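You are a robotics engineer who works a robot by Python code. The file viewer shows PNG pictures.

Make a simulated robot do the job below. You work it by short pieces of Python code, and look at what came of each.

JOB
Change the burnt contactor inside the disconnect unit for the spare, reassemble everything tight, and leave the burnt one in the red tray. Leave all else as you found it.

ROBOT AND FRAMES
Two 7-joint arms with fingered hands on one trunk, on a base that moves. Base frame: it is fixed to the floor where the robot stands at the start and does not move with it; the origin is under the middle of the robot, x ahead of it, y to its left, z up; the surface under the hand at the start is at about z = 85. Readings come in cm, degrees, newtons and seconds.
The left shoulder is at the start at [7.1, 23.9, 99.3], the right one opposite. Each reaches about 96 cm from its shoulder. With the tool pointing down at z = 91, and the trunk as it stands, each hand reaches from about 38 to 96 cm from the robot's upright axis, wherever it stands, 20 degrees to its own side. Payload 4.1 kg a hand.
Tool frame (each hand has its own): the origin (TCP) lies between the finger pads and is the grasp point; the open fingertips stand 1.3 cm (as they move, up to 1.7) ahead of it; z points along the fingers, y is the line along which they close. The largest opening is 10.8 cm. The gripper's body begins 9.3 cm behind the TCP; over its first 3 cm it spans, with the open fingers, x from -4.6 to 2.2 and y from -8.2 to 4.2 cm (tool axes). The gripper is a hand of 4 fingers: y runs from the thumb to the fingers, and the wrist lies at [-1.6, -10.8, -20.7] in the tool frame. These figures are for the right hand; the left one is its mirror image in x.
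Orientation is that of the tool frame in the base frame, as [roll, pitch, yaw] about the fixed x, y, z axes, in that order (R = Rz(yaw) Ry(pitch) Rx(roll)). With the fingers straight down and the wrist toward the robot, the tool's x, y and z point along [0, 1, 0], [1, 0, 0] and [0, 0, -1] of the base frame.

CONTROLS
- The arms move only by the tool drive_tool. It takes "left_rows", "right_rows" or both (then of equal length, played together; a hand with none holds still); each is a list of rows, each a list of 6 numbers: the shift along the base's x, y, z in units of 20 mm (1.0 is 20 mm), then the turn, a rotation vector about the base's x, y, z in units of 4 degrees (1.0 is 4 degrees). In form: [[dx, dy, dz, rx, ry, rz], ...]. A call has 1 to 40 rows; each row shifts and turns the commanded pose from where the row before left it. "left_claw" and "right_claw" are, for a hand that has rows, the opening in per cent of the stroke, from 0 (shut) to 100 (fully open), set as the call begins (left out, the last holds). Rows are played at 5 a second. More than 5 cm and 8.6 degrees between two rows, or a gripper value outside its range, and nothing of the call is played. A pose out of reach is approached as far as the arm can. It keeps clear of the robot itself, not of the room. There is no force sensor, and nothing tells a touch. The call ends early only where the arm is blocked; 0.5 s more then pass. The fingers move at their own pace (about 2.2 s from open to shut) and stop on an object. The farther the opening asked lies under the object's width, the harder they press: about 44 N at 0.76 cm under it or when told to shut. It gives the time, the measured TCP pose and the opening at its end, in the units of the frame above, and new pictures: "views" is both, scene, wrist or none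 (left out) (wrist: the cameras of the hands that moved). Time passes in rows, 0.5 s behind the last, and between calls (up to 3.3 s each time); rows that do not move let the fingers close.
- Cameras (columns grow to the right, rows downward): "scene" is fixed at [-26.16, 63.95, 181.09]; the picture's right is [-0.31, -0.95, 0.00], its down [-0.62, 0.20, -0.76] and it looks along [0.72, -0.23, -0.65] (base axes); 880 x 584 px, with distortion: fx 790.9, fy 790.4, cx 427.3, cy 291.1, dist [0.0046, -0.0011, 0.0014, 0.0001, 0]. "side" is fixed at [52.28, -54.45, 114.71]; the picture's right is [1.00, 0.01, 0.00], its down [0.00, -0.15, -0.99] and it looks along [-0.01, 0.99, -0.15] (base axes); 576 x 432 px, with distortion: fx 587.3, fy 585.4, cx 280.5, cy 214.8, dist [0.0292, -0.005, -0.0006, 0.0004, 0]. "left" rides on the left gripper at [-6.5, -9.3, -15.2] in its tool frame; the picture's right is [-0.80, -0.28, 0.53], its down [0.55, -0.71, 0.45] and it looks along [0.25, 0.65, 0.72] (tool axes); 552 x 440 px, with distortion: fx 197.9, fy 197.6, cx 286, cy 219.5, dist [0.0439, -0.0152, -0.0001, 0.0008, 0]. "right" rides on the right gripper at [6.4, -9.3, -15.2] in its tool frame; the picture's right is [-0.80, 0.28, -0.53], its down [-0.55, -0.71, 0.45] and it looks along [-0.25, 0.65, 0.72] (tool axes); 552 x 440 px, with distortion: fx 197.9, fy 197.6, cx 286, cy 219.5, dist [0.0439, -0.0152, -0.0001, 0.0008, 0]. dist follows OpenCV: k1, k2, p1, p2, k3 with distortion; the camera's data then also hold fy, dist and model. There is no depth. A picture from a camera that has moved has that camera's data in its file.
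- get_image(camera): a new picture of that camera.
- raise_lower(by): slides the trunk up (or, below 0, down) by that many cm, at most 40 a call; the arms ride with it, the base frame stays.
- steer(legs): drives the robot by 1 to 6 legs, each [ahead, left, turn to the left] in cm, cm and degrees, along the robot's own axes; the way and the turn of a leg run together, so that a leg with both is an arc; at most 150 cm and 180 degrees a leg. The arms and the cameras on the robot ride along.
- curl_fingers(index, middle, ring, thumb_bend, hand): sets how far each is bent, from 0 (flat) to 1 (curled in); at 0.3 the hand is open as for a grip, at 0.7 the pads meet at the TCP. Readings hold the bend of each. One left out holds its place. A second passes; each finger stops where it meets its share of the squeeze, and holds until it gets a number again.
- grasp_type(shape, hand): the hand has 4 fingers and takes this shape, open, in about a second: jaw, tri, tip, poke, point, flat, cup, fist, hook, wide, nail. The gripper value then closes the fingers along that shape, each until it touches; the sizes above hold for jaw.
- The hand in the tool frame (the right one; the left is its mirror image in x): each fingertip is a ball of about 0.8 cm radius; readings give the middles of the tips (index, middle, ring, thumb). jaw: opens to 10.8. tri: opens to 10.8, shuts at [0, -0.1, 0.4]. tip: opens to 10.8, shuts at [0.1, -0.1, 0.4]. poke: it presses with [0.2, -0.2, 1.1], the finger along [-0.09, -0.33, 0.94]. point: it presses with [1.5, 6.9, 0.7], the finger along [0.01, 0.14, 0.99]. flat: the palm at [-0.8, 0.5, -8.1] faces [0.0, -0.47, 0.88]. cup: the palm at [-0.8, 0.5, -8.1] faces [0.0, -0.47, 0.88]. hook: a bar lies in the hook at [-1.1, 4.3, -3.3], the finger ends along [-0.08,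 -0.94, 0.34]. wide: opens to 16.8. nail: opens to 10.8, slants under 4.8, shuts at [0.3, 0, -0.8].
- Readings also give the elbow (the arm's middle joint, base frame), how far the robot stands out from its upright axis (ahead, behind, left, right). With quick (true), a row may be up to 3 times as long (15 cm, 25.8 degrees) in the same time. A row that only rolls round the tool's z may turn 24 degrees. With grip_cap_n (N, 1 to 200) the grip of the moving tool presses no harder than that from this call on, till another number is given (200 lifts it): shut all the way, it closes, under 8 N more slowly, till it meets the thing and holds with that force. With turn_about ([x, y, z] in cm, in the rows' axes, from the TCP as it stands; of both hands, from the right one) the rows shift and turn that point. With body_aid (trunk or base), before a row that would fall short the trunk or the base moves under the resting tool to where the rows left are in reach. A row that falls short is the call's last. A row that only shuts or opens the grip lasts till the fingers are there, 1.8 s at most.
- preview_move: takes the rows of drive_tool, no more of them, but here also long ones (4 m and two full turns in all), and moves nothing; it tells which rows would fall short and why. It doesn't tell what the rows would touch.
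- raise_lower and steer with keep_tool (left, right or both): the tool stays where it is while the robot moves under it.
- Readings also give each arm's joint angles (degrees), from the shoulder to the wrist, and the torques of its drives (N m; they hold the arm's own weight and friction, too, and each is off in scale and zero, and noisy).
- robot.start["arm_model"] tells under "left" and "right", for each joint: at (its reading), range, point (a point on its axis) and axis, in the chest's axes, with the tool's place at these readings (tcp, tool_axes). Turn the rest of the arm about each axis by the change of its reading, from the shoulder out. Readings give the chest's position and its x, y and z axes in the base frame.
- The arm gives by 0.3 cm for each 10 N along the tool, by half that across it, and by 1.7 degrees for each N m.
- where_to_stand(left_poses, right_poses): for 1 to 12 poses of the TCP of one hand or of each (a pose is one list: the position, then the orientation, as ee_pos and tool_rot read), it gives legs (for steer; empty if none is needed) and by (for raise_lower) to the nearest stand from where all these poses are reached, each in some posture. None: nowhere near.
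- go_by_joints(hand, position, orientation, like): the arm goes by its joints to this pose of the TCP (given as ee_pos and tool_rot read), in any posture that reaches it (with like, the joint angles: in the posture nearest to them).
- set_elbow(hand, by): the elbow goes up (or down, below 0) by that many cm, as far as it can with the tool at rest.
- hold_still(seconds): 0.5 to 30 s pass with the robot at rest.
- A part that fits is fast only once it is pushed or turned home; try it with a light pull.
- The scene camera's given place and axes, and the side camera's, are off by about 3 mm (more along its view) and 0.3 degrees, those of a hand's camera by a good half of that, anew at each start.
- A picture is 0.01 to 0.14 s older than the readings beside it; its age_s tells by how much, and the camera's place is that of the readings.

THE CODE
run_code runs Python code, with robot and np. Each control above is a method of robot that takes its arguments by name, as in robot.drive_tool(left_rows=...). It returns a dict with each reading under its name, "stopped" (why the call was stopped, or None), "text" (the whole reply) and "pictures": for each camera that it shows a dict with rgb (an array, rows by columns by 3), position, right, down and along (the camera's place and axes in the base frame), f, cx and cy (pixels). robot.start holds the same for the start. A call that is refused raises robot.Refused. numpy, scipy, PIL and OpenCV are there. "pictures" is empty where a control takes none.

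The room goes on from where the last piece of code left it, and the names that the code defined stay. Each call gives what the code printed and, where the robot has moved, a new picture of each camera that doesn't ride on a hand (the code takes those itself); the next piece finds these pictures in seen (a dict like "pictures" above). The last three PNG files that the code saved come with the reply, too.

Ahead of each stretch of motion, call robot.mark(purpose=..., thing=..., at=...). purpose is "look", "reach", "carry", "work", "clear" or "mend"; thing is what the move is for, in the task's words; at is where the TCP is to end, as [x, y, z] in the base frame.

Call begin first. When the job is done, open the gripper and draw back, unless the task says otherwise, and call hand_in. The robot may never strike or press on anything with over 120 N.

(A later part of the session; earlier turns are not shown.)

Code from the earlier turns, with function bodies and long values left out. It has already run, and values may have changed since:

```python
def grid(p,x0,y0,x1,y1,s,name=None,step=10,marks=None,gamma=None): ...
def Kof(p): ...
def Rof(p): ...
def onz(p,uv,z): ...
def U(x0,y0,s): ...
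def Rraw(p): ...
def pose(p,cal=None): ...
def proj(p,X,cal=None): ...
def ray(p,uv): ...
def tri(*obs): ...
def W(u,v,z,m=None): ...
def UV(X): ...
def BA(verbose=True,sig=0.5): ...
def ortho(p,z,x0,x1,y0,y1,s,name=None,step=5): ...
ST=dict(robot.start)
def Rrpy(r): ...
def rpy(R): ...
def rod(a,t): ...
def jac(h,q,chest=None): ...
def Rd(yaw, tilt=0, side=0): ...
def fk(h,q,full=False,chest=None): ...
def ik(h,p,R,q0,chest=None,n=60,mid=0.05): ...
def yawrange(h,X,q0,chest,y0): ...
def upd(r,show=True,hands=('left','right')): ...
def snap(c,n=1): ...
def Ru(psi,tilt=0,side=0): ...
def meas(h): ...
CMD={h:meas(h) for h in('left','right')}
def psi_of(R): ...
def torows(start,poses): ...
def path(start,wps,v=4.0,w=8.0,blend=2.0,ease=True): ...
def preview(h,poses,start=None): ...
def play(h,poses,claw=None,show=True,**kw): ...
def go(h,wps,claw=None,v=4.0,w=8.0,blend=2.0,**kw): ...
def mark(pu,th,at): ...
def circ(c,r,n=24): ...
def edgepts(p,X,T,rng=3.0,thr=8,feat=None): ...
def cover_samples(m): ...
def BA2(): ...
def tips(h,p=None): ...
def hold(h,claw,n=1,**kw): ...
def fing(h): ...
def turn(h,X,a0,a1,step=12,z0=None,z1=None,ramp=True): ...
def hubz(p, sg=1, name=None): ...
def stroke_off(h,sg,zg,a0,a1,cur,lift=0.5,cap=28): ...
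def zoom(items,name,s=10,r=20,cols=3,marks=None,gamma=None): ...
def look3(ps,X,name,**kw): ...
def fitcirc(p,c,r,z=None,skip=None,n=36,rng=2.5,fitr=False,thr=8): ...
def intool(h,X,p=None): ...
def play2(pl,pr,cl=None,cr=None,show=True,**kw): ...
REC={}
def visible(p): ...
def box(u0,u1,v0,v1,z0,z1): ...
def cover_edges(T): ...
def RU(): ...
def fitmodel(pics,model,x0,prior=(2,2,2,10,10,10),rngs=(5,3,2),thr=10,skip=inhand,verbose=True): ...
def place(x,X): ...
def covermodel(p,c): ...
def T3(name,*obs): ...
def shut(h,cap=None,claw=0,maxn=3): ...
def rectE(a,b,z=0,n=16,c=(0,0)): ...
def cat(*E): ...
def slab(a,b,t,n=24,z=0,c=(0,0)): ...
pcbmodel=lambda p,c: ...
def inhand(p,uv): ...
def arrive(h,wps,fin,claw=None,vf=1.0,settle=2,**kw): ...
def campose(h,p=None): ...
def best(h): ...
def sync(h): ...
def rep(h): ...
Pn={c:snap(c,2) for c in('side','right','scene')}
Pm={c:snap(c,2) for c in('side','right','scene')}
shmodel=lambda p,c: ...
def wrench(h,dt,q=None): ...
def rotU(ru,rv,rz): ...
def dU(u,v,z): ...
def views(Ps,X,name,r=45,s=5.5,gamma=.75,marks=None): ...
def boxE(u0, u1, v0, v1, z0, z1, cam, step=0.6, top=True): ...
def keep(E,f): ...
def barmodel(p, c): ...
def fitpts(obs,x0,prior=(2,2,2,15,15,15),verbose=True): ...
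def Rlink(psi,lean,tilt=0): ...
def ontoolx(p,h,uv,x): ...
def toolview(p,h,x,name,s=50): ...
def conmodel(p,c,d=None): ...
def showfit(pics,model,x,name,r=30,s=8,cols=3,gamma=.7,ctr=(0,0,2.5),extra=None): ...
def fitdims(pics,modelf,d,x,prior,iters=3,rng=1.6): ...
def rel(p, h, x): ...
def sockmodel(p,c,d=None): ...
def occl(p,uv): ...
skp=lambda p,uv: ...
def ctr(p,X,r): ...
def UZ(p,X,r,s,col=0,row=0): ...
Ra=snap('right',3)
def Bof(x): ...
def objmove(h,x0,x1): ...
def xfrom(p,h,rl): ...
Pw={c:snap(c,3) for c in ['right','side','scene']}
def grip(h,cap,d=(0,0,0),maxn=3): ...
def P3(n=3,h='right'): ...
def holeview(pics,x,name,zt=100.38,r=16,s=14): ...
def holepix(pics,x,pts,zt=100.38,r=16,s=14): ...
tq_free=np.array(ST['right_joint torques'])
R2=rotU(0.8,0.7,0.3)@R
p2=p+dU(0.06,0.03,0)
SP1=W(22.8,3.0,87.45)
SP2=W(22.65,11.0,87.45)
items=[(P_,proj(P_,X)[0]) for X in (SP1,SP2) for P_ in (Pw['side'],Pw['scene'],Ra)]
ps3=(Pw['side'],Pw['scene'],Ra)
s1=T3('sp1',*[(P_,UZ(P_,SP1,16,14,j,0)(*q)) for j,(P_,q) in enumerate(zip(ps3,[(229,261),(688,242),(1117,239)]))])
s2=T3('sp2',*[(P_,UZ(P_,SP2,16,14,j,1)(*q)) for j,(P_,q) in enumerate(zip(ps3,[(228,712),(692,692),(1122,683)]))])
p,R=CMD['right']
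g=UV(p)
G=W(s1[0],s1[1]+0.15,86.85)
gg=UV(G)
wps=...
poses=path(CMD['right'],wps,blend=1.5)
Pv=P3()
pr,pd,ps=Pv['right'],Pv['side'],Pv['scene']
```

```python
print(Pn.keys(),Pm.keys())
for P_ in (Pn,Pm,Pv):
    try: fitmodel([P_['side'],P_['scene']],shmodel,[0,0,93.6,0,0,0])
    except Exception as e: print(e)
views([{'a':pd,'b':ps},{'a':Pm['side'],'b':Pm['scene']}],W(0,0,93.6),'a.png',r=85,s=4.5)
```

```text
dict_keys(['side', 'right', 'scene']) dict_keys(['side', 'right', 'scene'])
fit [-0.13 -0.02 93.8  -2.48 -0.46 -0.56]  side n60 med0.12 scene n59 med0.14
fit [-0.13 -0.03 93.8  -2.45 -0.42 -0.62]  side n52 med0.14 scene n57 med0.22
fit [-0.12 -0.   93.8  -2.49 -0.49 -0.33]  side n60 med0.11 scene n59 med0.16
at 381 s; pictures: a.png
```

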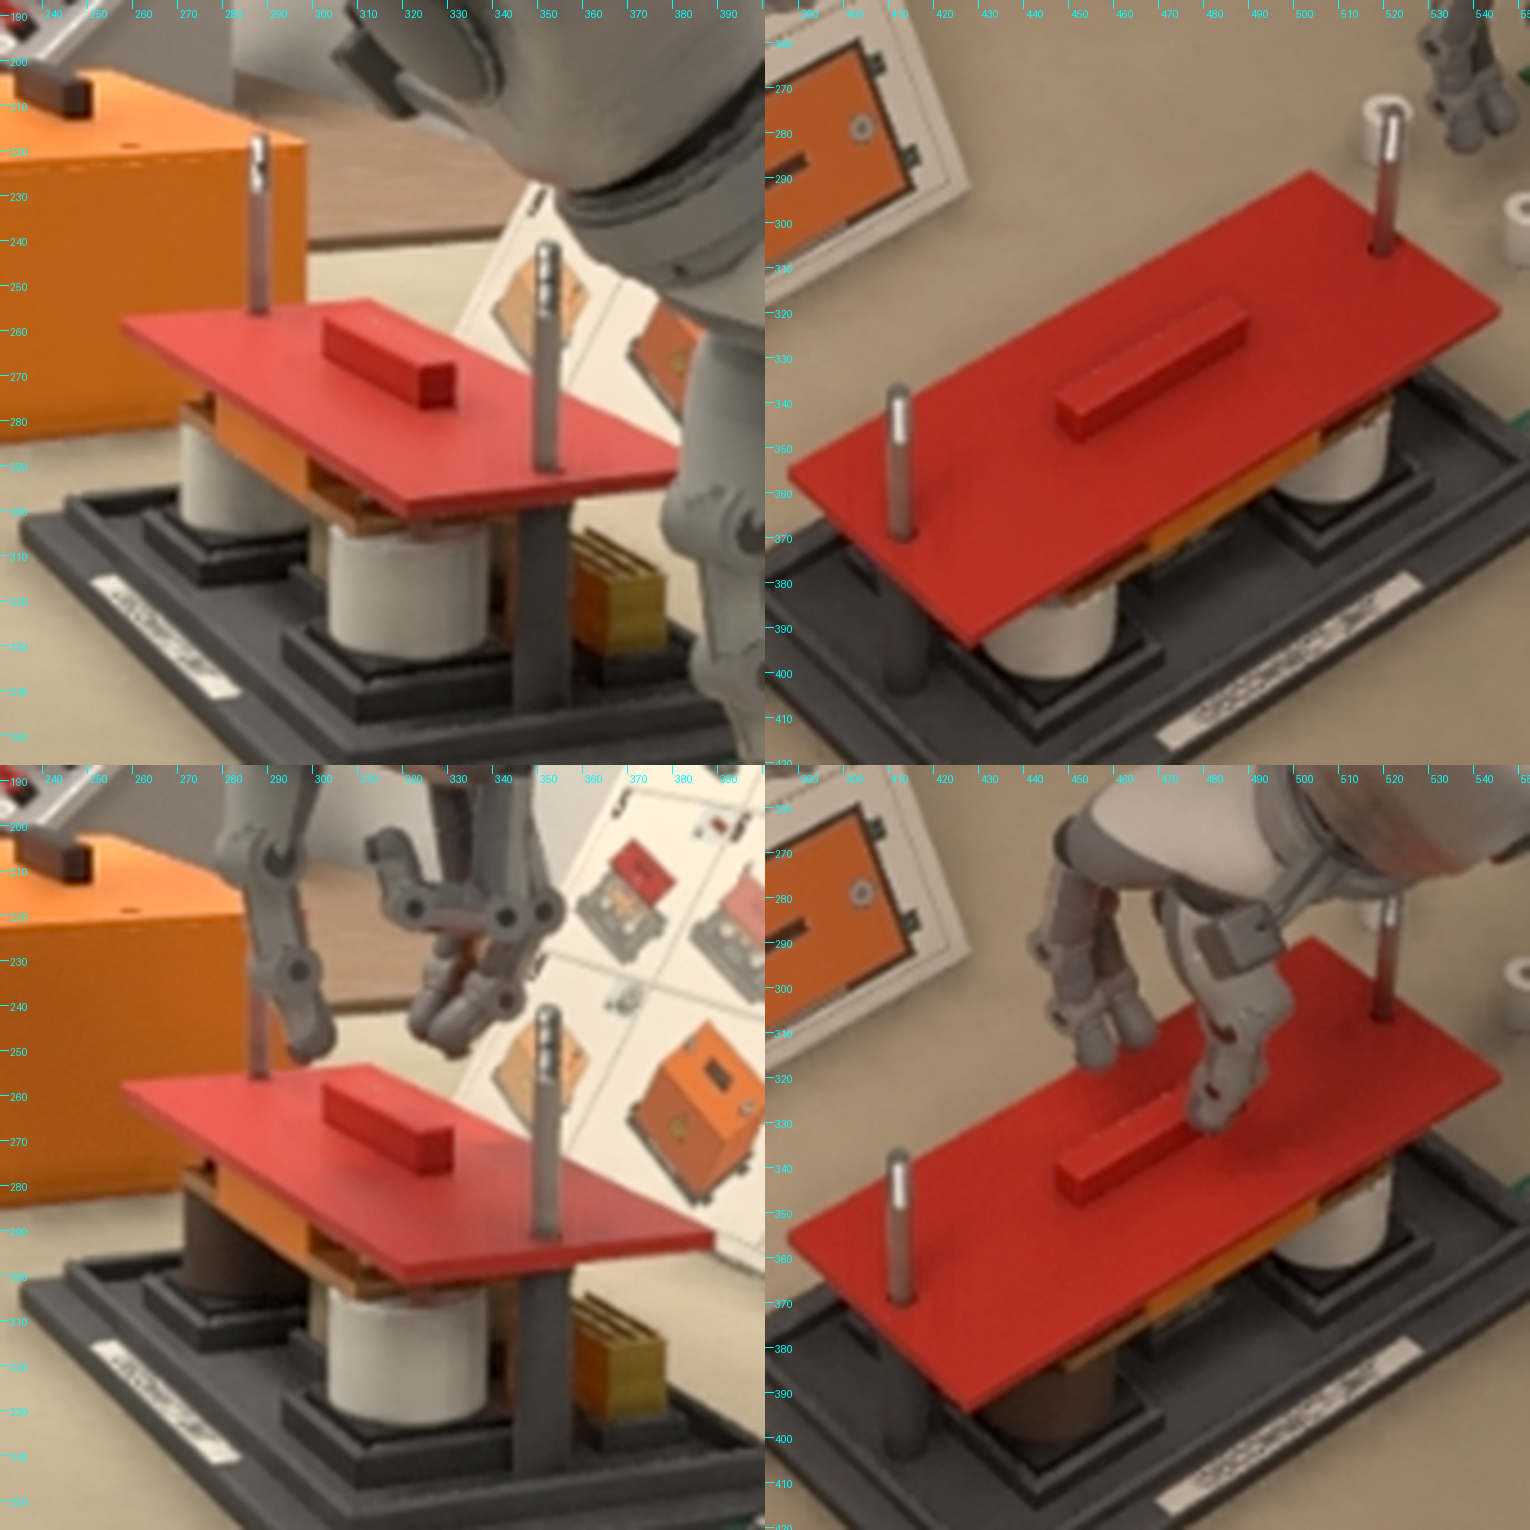

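```python
p,R=CMD['right']
poses=[(p+dU(-0.05,0.02,-z),Ru(-0.2)) for z in (0.7,1.9,2.9,3.35)]
play('right',poses)
grip('right',12)
Pv=P3(); pr,pd,ps=Pv['right'],Pv['side'],Pv['scene']
print(UV(campose('right',pr)[0]))
look3([pr,pd,ps],W(*s1),'a.png',r=30,s=8,gamma=.85,marks=np.vstack([circ(W(*s1),1.0,12),W(*s1)]))
```

```text
right t 381.9 uv [22.71  3.09 86.59] psi 0.4 err [-0.14  0.04  0.14] rerr [0.05 0.14 0.62] w 4.13 q [  94.   52. -106.  109. -131.   55.  -83.]
right t 384.2 uv [22.72  3.1  86.6 ] psi 0.4 err [-0.13  0.05  0.15] rerr [0.07 0.08 0.62] w 0.93 q [  94.   52. -106.  109. -131.   55.  -83.]
 tips [[1.06, 0.77, 0.47], [-0.88, 1.12, 0.43], [-2.7, -0.66, -6.89], [-0.02, -1.69, 0.23]] bend [0.68, 0.67, 1.0, 0.63] tq [20.77, 5.61, 8.78, -1.51, -0.45, 0.35, -0.17]
[22.7   3.08 86.63]
at 384 s; pictures: scene, side, a.png
```

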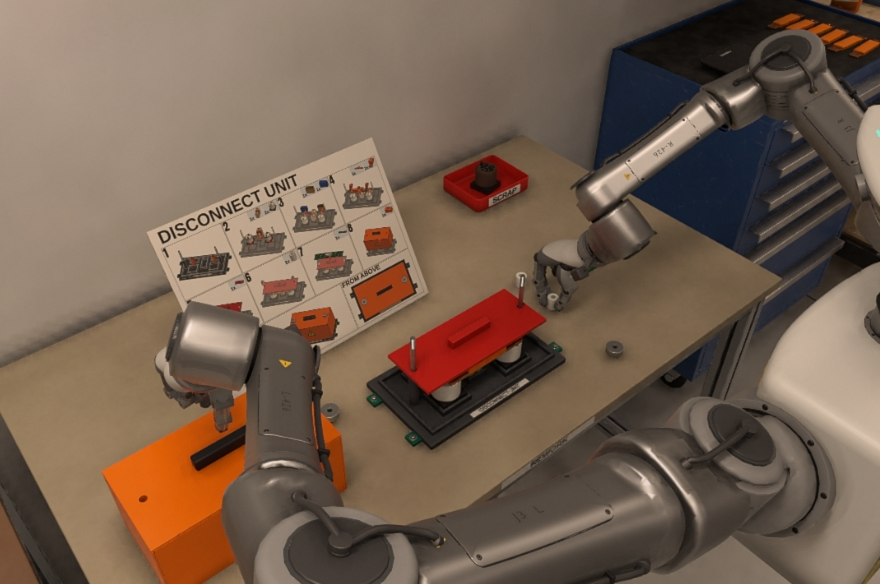

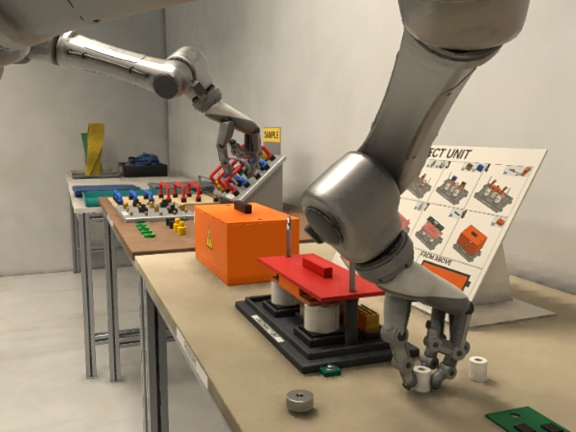

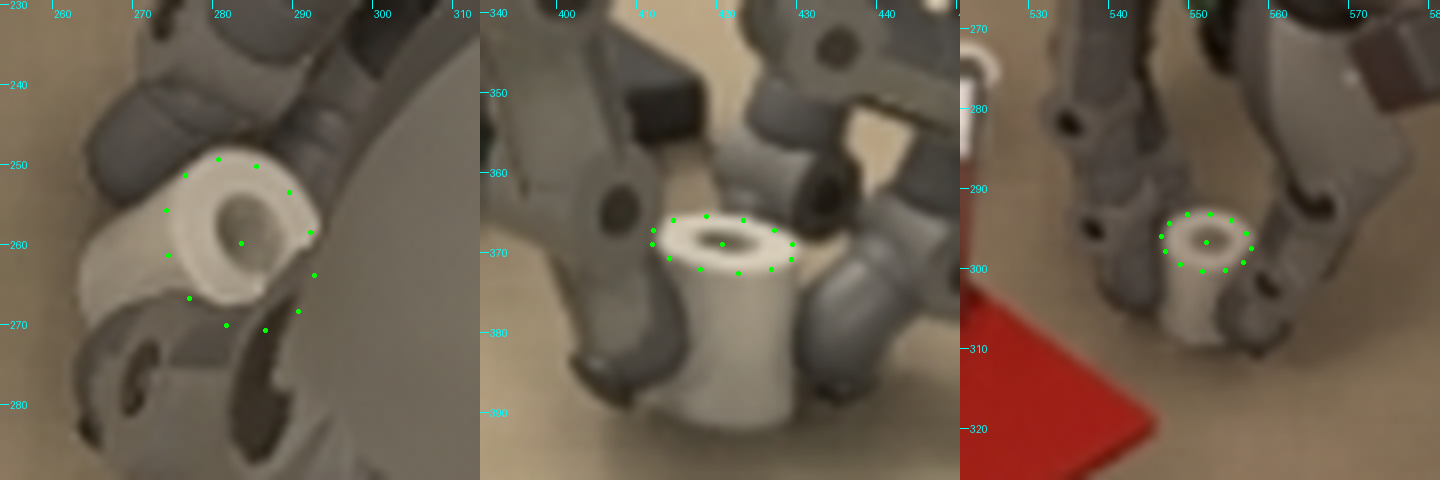

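```python
mark('carry','right spacer',W(11.05,0.17,95.25))
p,R=CMD['right']; g=UV(p)
wps=[(W(g[0],g[1],90),R,2),(W(20.5,2.4,102),R,3.5),(W(17,1.4,104.6),R,3),(W(11.6,0.2,104.4),R,2.5),(W(11.12,0.15,102.55),R,1.2)]
poses=path(CMD['right'],wps,blend=1.5)
for p_,R_ in poses: print(UV(p_).round(1), end=' ')
ok=arrive('right',wps,None,settle=2,blend=1.5); fing('right')
Pv=P3(); pr,pd,ps=Pv['right'],Pv['side'],Pv['scene']
print(UV(campose('right',pr)[0]))
Xs=W(11.22,0,102)
def axis_marks(u,z0,z1,n=5): return np.array([W(u,0,z) for z in np.linspace(z0,z1,n)])
look3([pr,pd,ps],Xs,'a.png',r=26,s=10,gamma=.85,marks=axis_marks(11.22,99.38,103.38))
```

```text
[22.8  3.  87.1] [22.8  3.  88.7] [22.6  3.  91.1] [22.1  2.8 94. ] [21.4  2.7 97.3] [ 20.7   2.5 100.5] [ 19.4   2.1 102.8] [ 17.2   1.5 104.2] [ 14.9   0.9 104.5] [ 12.8   0.5 104.4] [ 11.5   0.2 103.8] [ 11.2   0.2 102.9] [ 11.1   0.1 102.6] right t 387.7 uv [ 11.06   0.09 102.83] psi 0.2 err [-0.06 -0.06  0.28] rerr [ 0.33 -0.08  0.41] w 0.89 q [ 112.   45.  -99.  109. -109.   66.  -85.]
 tips [[1.06, 0.77, 0.47], [-0.88, 1.12, 0.43], [-2.75, -0.41, -7.13], [-0.02, -1.69, 0.23]] bend [0.69, 0.68, 1.0, 0.63] tq [19.66, 5.97, 9.09, -3.58, -0.36, 0.3, -0.18]
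[ 11.06   0.03 102.79]
at 388 s; pictures: scene, side, a.png
```

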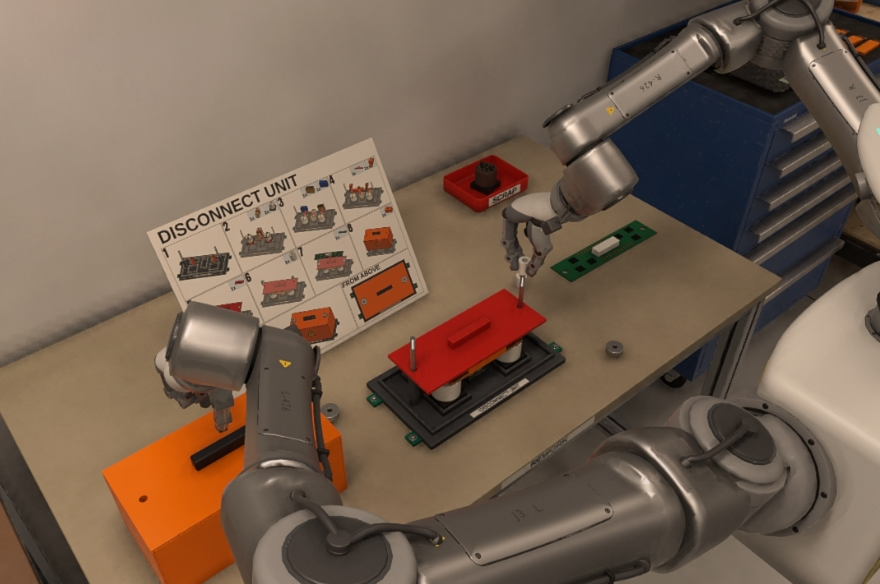

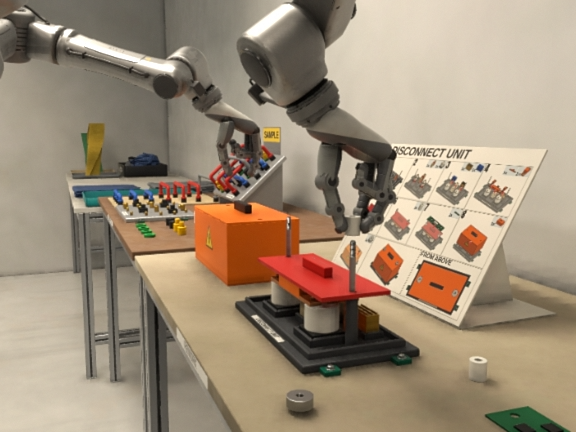

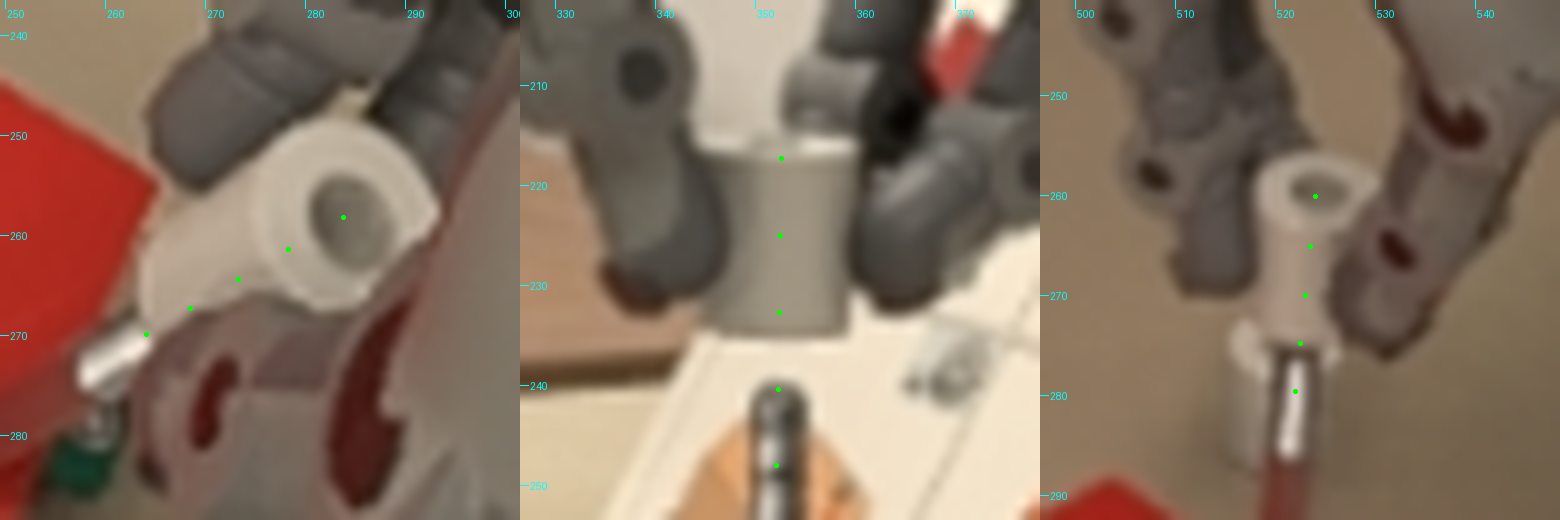

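```python
t=T3('top',*[(P_,UZ(P_,Xs,26,10,j,0)(*q)) for j,(P_,q) in enumerate(zip((pr,pd,ps),[(352,222),(778,147),(1319,190)]))])
tq_free=np.array(ST['right_joint torques'])
p,R=CMD['right']; p2=p+dU(-0.03,0.06,0)
poses=[(p2+dU(0,0,-z),R) for z in (0.25,0.55,0.85,1.2,1.7,2.4,3.1,3.6)]
play('right',poses); fing('right')
print('F',wrench('right',np.array(ST['right_joint torques'])-tq_free)[:2])
Pv=P3(); pr,pd,ps=Pv['right'],Pv['side'],Pv['scene']
look3([pr,pd,ps],W(11.22,0,99),'a.png',r=26,s=10,gamma=.85,marks=axis_marks(11.22,96.38,100.38))
```

```text
top [ 11.25  -0.08 103.53] [(0.0, -0.2), (-0.1, 0.1), (0.2, 0.1)]
right t 389.8 uv [10.97  0.28 99.24] psi 0.3 err [-0.12  0.07  0.29] rerr [ 0.38 -0.08  0.49] w 0.82 q [ 109.   43. -100.  109. -113.   65.  -82.]
 tips [[1.06, 0.77, 0.47], [-0.89, 1.12, 0.5], [-2.75, -0.41, -7.13], [-0.02, -1.69, 0.23]] bend [0.69, 0.67, 1.0, 0.64] tq [20.34, 6.03, 9.35, -3.04, -0.46, 0.4, -0.09]
F (array([ 0.27, -0.77,  1.16]), array([ 0.09,  0.04, -0.07]))
at 390 s; pictures: scene, side, a.png
```

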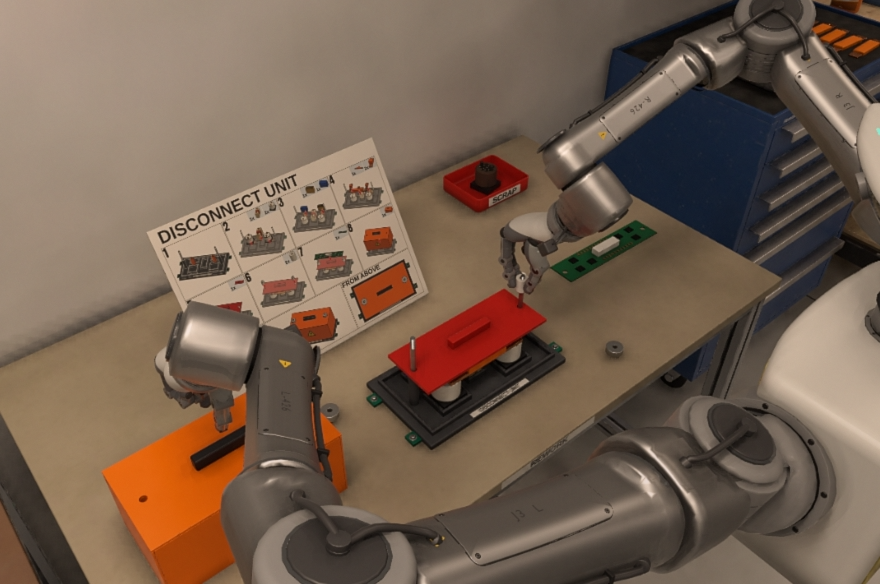

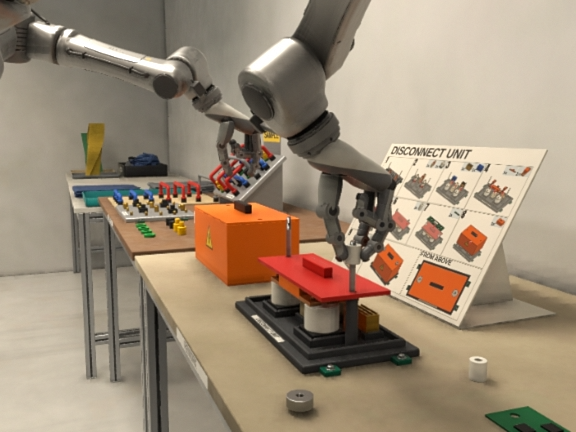

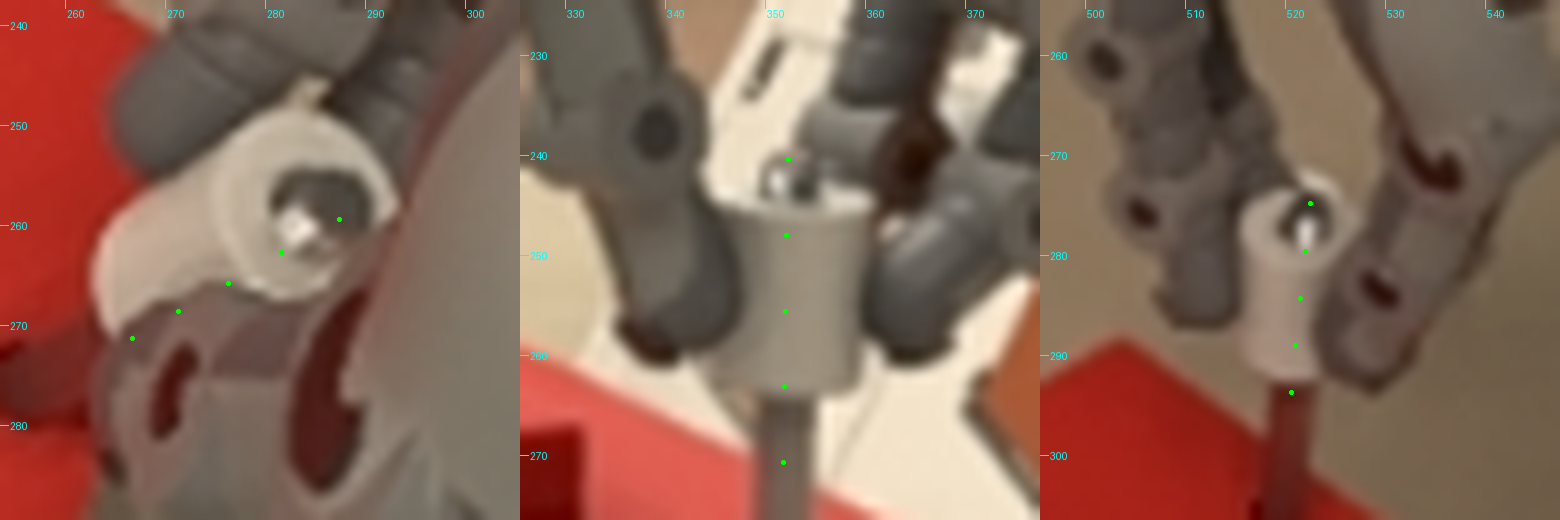

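```python
p,R=CMD['right']; p2=p+dU(0.05,-0.03,0)
poses=[(p2+dU(0,0,-z),R) for z in (0.5,1.4,2.3,3.1,3.6,3.87)]
play('right',poses); fing('right')
print('F',wrench('right',np.array(ST['right_joint torques'])-tq_free)[:2])
Pv=P3(); pr,pd,ps=Pv['right'],Pv['side'],Pv['scene']
look3([pr,pd,ps,REC['spR_on'][1]['side']],W(11.22,0,95),'a.png',r=26,s=8,cols=4,gamma=.85,marks=np.vstack([circ(W(11.22,0,93.6),1,12)]))
```

```text
right t 391.5 uv [11.03  0.17 95.47] psi 0.2 err [-0.11 -0.01  0.39] rerr [ 0.38 -0.11  0.45] w 0.81 q [ 105.   40. -102.  109. -118.   65.  -78.]
 tips [[1.06, 0.77, 0.47], [-0.89, 1.12, 0.5], [-2.75, -0.41, -7.13], [-0.02, -1.69, 0.23]] bend [0.69, 0.67, 1.0, 0.64] tq [20.0, 6.08, 8.56, -2.19, -0.21, 0.35, -0.21]
F (array([ 1.05, -2.08,  0.53]), array([0.09, 0.05, 0.02]))
at 391 s; pictures: scene, side, a.png
```

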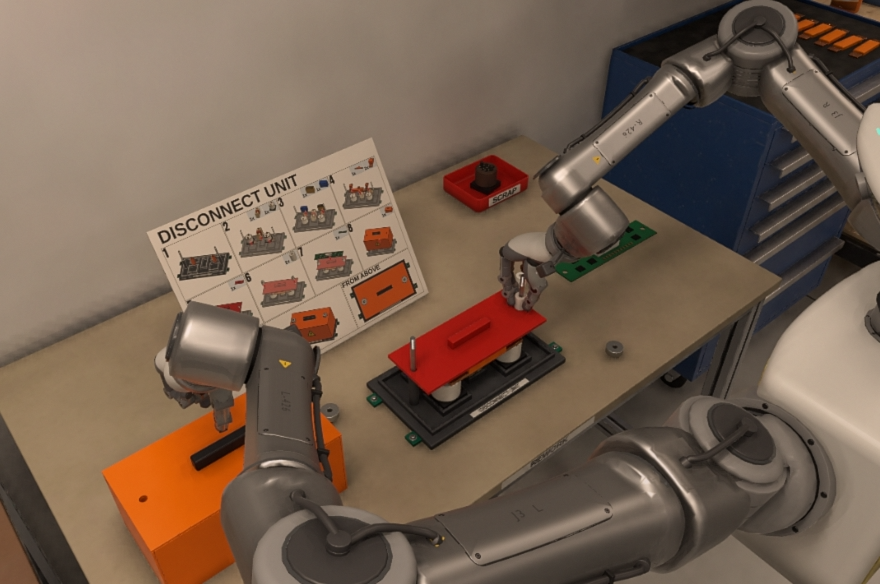

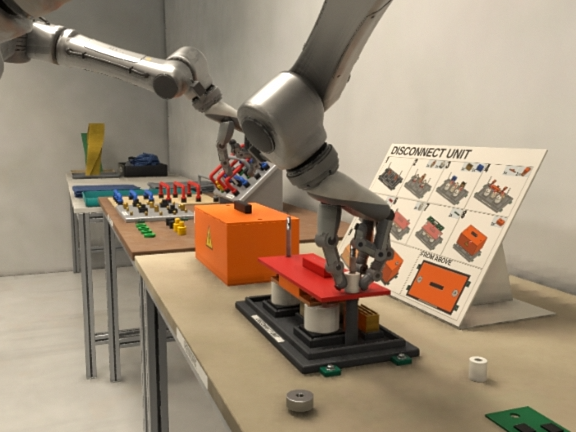

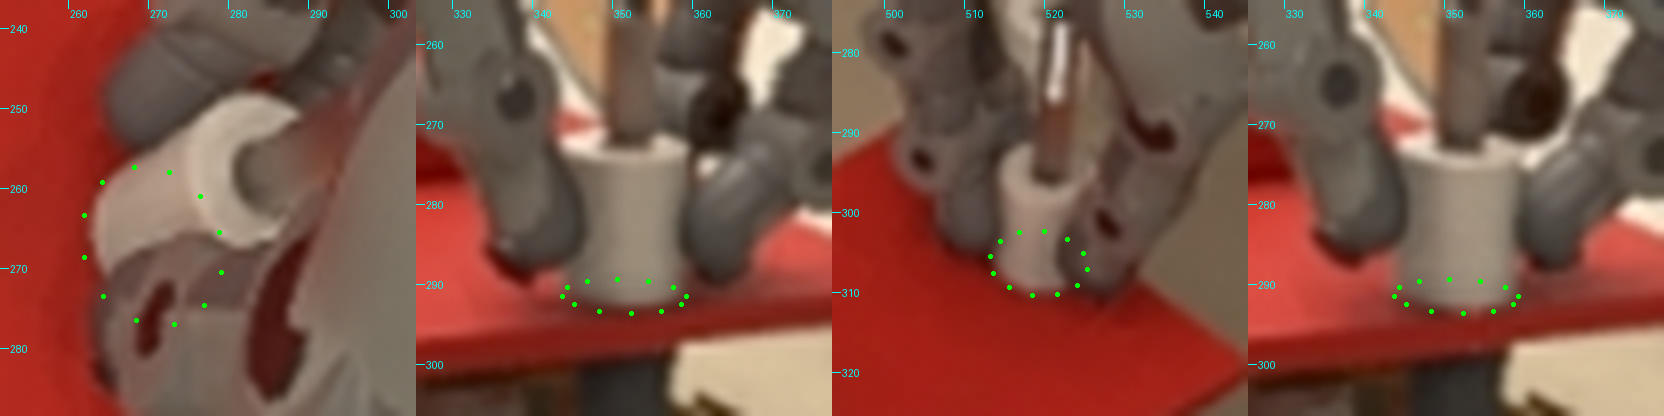

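```python
mark('clear','right spacer',W(11.05,0.17,103))
p,R=CMD['right']; g=UV(p)
play('right',[(p+dU(0,0,-0.08),R)]*3,claw=38,show=False); fing('right')
G=W(s2[0],s2[1]+0.15,86.7); gg=UV(G)
mark('reach','left spacer',G)
wps=[(W(g[0],g[1],98),R,2),(W(g[0],g[1],103.8),R,3.2),(W(17,5,104.3),R,3.5),(W(gg[0]-0.3,gg[1]-0.3,100),R,3.5),(W(gg[0]+0.05,gg[1],89.8),R,2.8)]
poses=path(CMD['right'],wps,blend=1.5)
for p_,R_ in poses: print(UV(p_).round(1), end=' ')
ok=arrive('right',wps,None,settle=2,blend=1.5)
Pv=P3(); pr,pd,ps=Pv['right'],Pv['side'],Pv['scene']
print(UV(campose('right',pr)[0]))
look3([pr,pd,ps],W(*s2),'a.png',r=40,s=6,gamma=.85,marks=np.vstack([circ(W(*s2),1.0,12),W(*s2)]))
print(UV(fitcirc(pr,W(*s2),0.45)[0]))
```

```text
tips [[0.98, 2.69, 0.31], [-0.91, 2.81, 0.42], [-2.72, -0.72, -5.97], [-0.21, -2.88, 0.28]] bend [0.54, 0.55, 0.95, 0.55] tq [20.75, 6.28, 8.83, -2.78, -0.46, 0.36, -0.17]
[11.1  0.2 95.6] [11.1  0.2 97.4] [ 11.1   0.2 100. ] [ 11.3   0.3 102.7] [ 12.9   1.7 103.9] [ 15.5   3.7 104.2] [ 17.7   5.7 103.6] [ 19.7   7.8 102.2] [ 21.6   9.8 100.6] [22.5 10.8 98.4] [22.6 10.9 95.7] [22.7 11.  93.1] [22.8 11.  90.7] [22.8 11.  89.8] right t 396.7 uv [22.77 11.02 90.16] psi 0.3 err [-0.07 -0.03  0.36] rerr [ 0.37 -0.09  0.46] w 4.12 q [  95.   50. -104.   94. -119.   49.  -99.]
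[22.81 11.02 90.17]
[22.84 11.02 87.22]
at 397 s; pictures: scene, side, a.png
```

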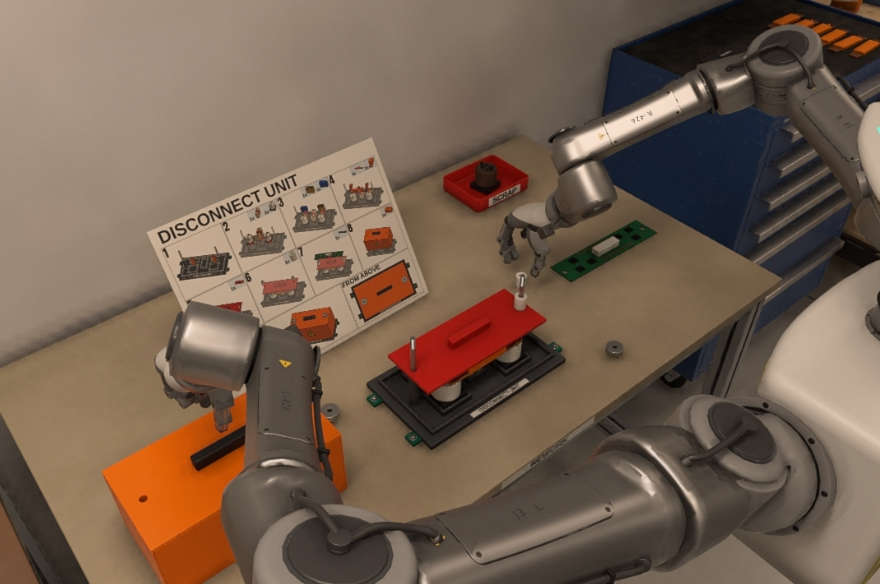

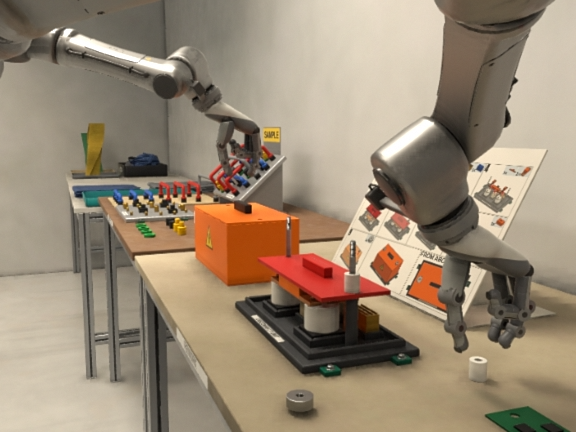

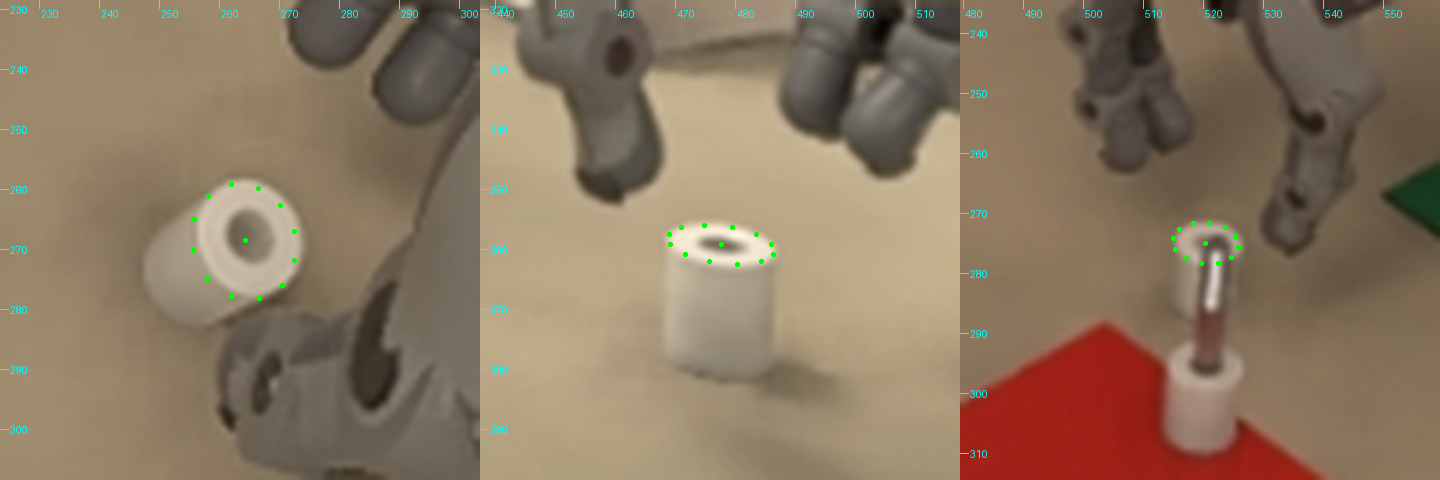

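```python
p,R=CMD['right']
poses=[(p+dU(0.05,0.12,-z),R) for z in (0.7,1.9,2.9,3.4)]
play('right',poses)
grip('right',12)
pr=snap('right',2); pd=snap('side',2)
print(UV(campose('right',pr)[0]))
look3([pr,pd],W(*s2),'b.png',r=30,s=8,gamma=.85,cols=2,marks=np.vstack([circ(W(*s2),1.0,12),W(*s2)]))
if 0.7<ST['right_grip_width']<1.4:
    mark('carry','left spacer',W(-11.35,0.17,95.3))
    p,R=CMD['right']; g=UV(p)
    wps=[(W(g[0],g[1],90),R,2),(W(20.5,9.5,102),R,3.5),(W(15,7,104.8),R,3.5),(W(-9,0.6,104.8),R,4),(W(-11.1,0.2,104.4),R,2),(W(-11.25,0.15,102.55),R,1.2)]
    ok=arrive('right',wps,None,settle=2,blend=1.5); fing('right')
    Pv=P3(); pr,pd,ps=Pv['right'],Pv['side'],Pv['scene']
    print(UV(campose('right',pr)[0]))
    Xs=W(-11.22,0,102)
    look3([pr,pd,ps],Xs,'a.png',r=26,s=10,gamma=.85,marks=axis_marks(-11.22,99.38,103.38))
```

```text
right t 397.9 uv [22.78 11.26 86.59] psi 0.3 err [-0.1   0.09  0.19] rerr [ 0.34 -0.01  0.49] w 4.12 q [  92.   48. -106.   92. -122.   47.  -96.]
right t 400.2 uv [22.81 11.26 86.62] psi 0.3 err [-0.08  0.09  0.22] rerr [ 0.37 -0.07  0.47] w 1.13 q [  92.   48. -106.   92. -122.   47.  -96.]
 tips [[1.0, 1.33, 0.49], [-0.84, 0.98, 0.46], [-2.73, -0.65, -6.89], [-0.03, -1.49, 0.33]] bend [0.65, 0.69, 1.0, 0.64] tq [22.82, 6.46, 9.05, -2.38, -0.32, 0.1, -0.15]
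[22.81 11.24 86.68]
right t 404.7 uv [-11.31   0.23 102.7 ] psi 0.2 err [-0.06  0.08  0.15] rerr [ 0.39 -0.07  0.45] w 0.93 q [ 115.   13.  -94.   78. -101.   70.  -86.]
 tips [[1.0, 1.33, 0.49], [-1.0, 1.09, 0.42], [-2.67, -0.45, -7.08], [-0.03, -1.49, 0.33]] bend [0.65, 0.69, 1.0, 0.65] tq [20.55, 11.2, 8.44, -4.47, -0.39, 0.27, -0.13]
[-11.26   0.17 102.61]
at 405 s; pictures: scene, side, b.png, a.png
```

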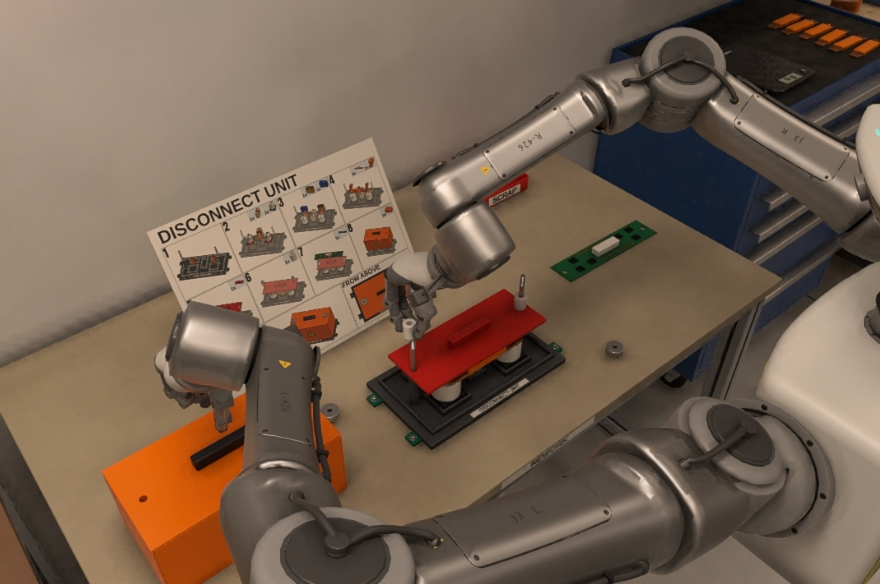

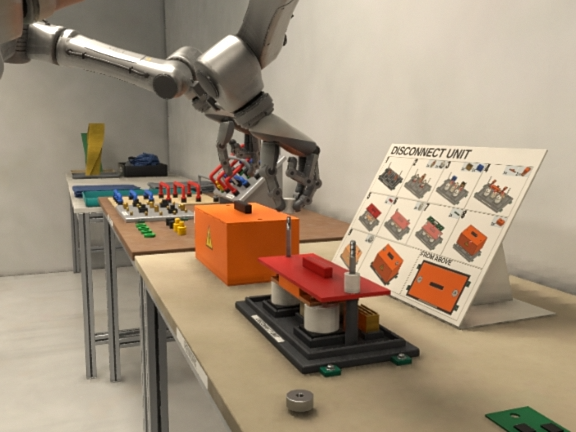

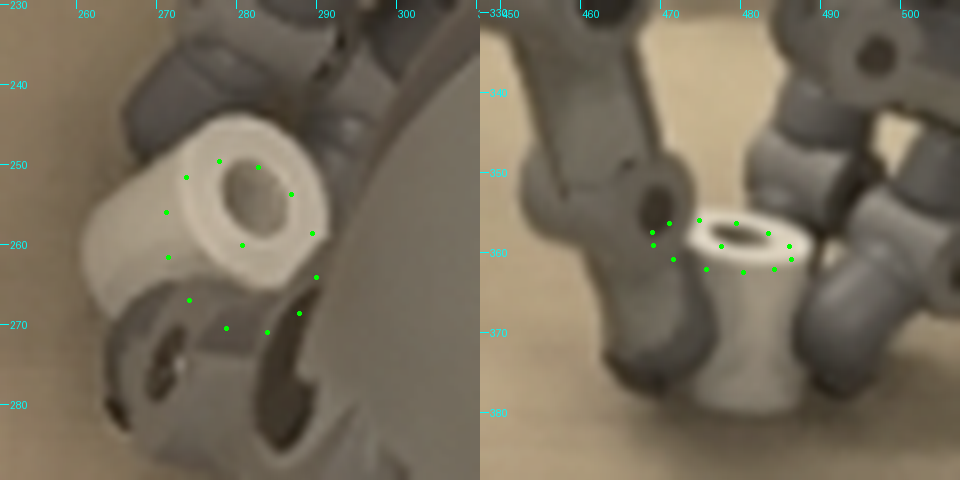

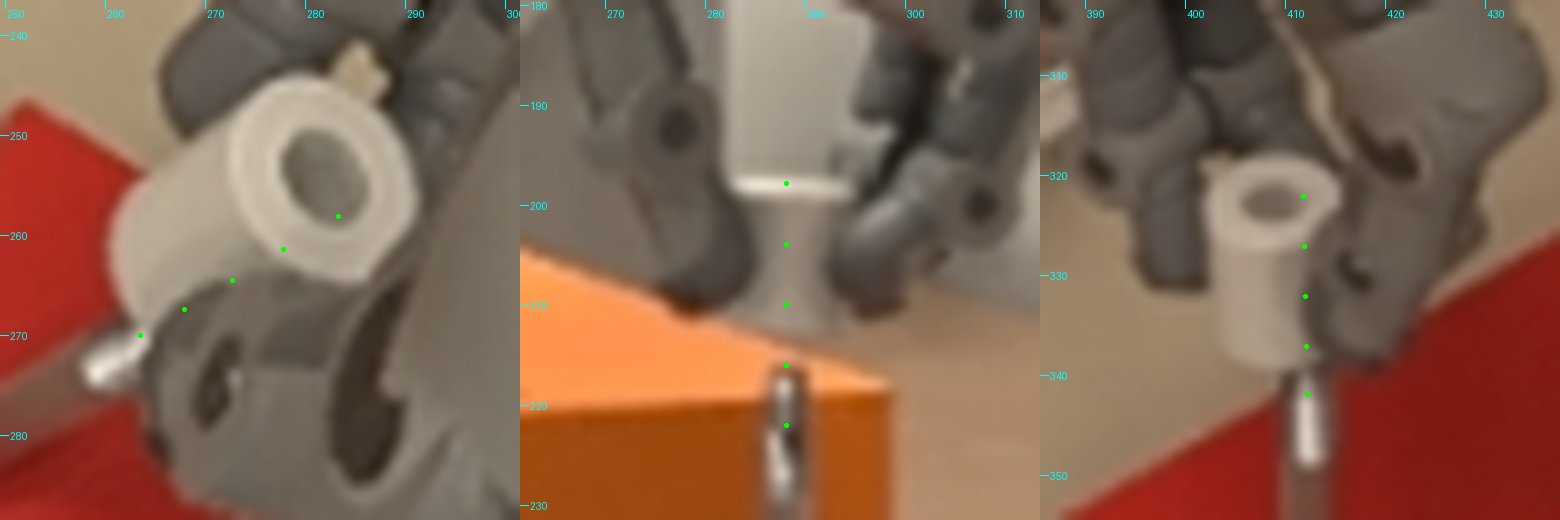

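```python
t=T3('top',*[(P_,UZ(P_,Xs,26,10,j,0)(*q)) for j,(P_,q) in enumerate(zip((pr,pd,ps),[(325,176),(791,186),(1273,202)]))])
x0=[-11.22-0.35,0.16,102.15,-3.5,-1.2,0]
T=objmove('right',x0,[-11.22,0,101.8,0,0,0])
poses=path(CMD['right'],[T],v=0.3,w=1.5,blend=0)
play('right',poses)
Pv=P3(); pr,pd,ps=Pv['right'],Pv['side'],Pv['scene']
look3([pr,pd,ps],Xs,'a.png',r=26,s=10,gamma=.85,marks=np.vstack([axis_marks(-11.22,99.38,103.38),circ(W(-11.22,0,102.95),1,12),circ(W(-11.22,0,100.65),1,12)]))
```

```text
top [-11.51   0.27 103.33] [(-0.6, 0.1), (0.5, -0.2), (0.3, -0.5)]
right t 405.8 uv [-10.89   0.11 102.43] psi 0.3 err [0.01 0.14 0.24] rerr [0.05 0.06 0.49] w 1.01 q [ 116.   14.  -95.   82. -105.   70.  -81.]
at 406 s; pictures: scene, side, a.png
```

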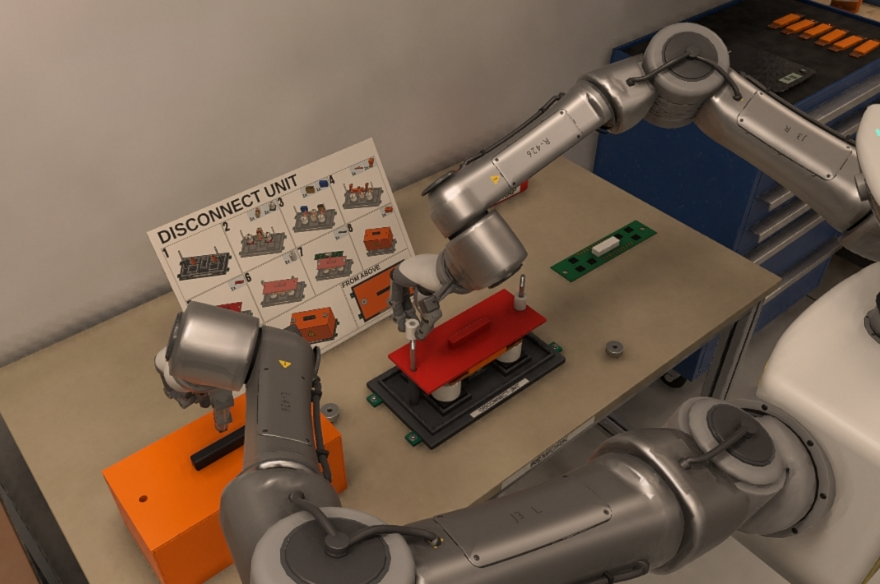

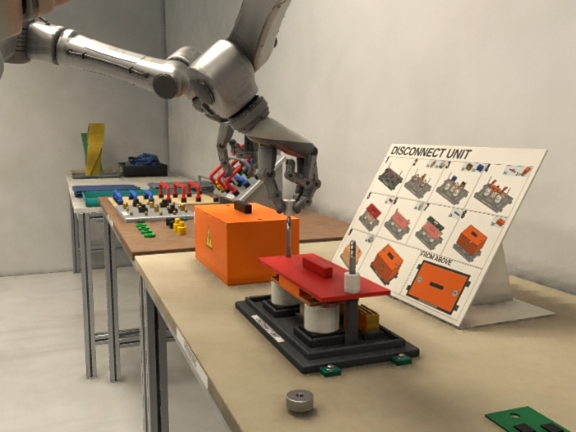

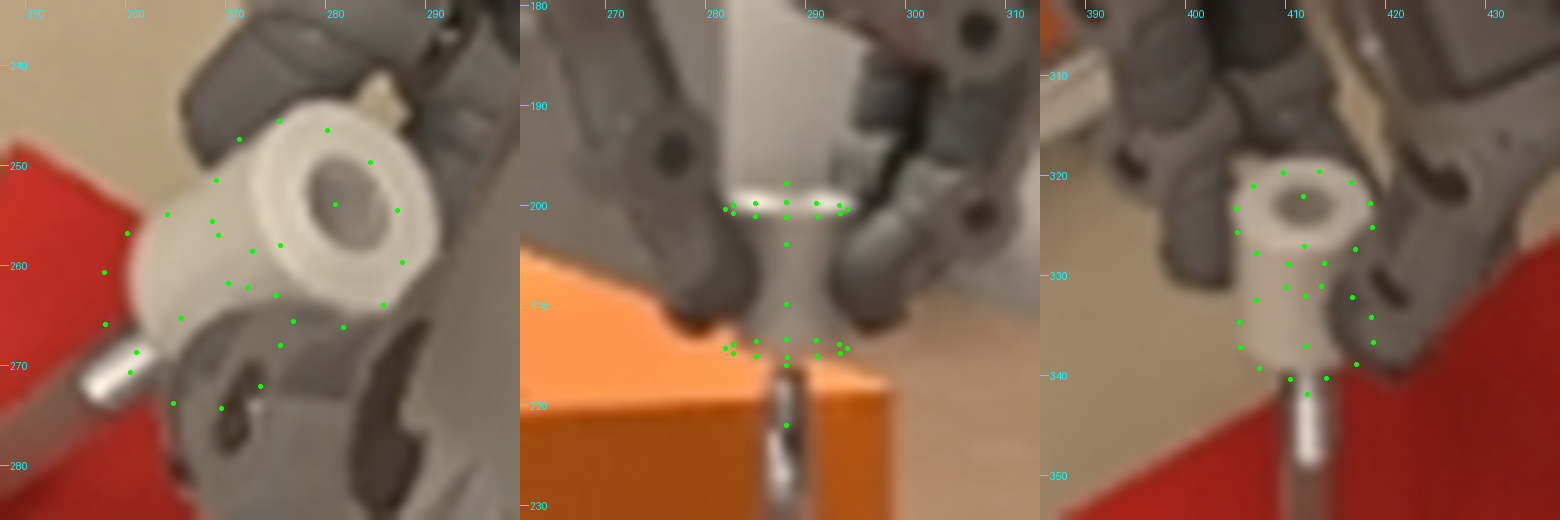

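```python
tq_free=np.array(ST['right_joint torques'])
p,R=CMD['right']; p2=p+dU(-0.06,-0.07,0); R2=rotU(1,0,0)@R
poses=[(p2+dU(0,0,-z),R2) for z in (0.12,0.35,0.65,1.0,1.5,2.2,2.9,3.4)]
play('right',poses); fing('right')
print('F',wrench('right',np.array(ST['right_joint torques'])-tq_free)[:2])
Pv=P3(); pr,pd,ps=Pv['right'],Pv['side'],Pv['scene']
look3([pr,pd,ps],W(-11.22,0,99),'a.png',r=26,s=10,gamma=.85,marks=axis_marks(-11.22,96.38,100.38))
```

```text
right t 408.1 uv [-10.97  -0.12  98.95] psi 0.2 err [-0.01 -0.01  0.16] rerr [ 0.24 -0.15  0.43] w 0.88 q [ 114.   11.  -97.   83. -109.   69.  -76.]
 tips [[1.0, 1.33, 0.49], [-1.01, 0.92, 0.4], [-2.67, -0.45, -7.08], [-0.03, -1.47, 0.3]] bend [0.66, 0.69, 1.0, 0.65] tq [19.97, 10.94, 8.53, -4.35, -0.43, 0.37, -0.13]
F (array([ 0.35, -0.46, -0.18]), array([ 0.03,  0.12, -0.03]))
at 408 s; pictures: scene, side, a.png
```

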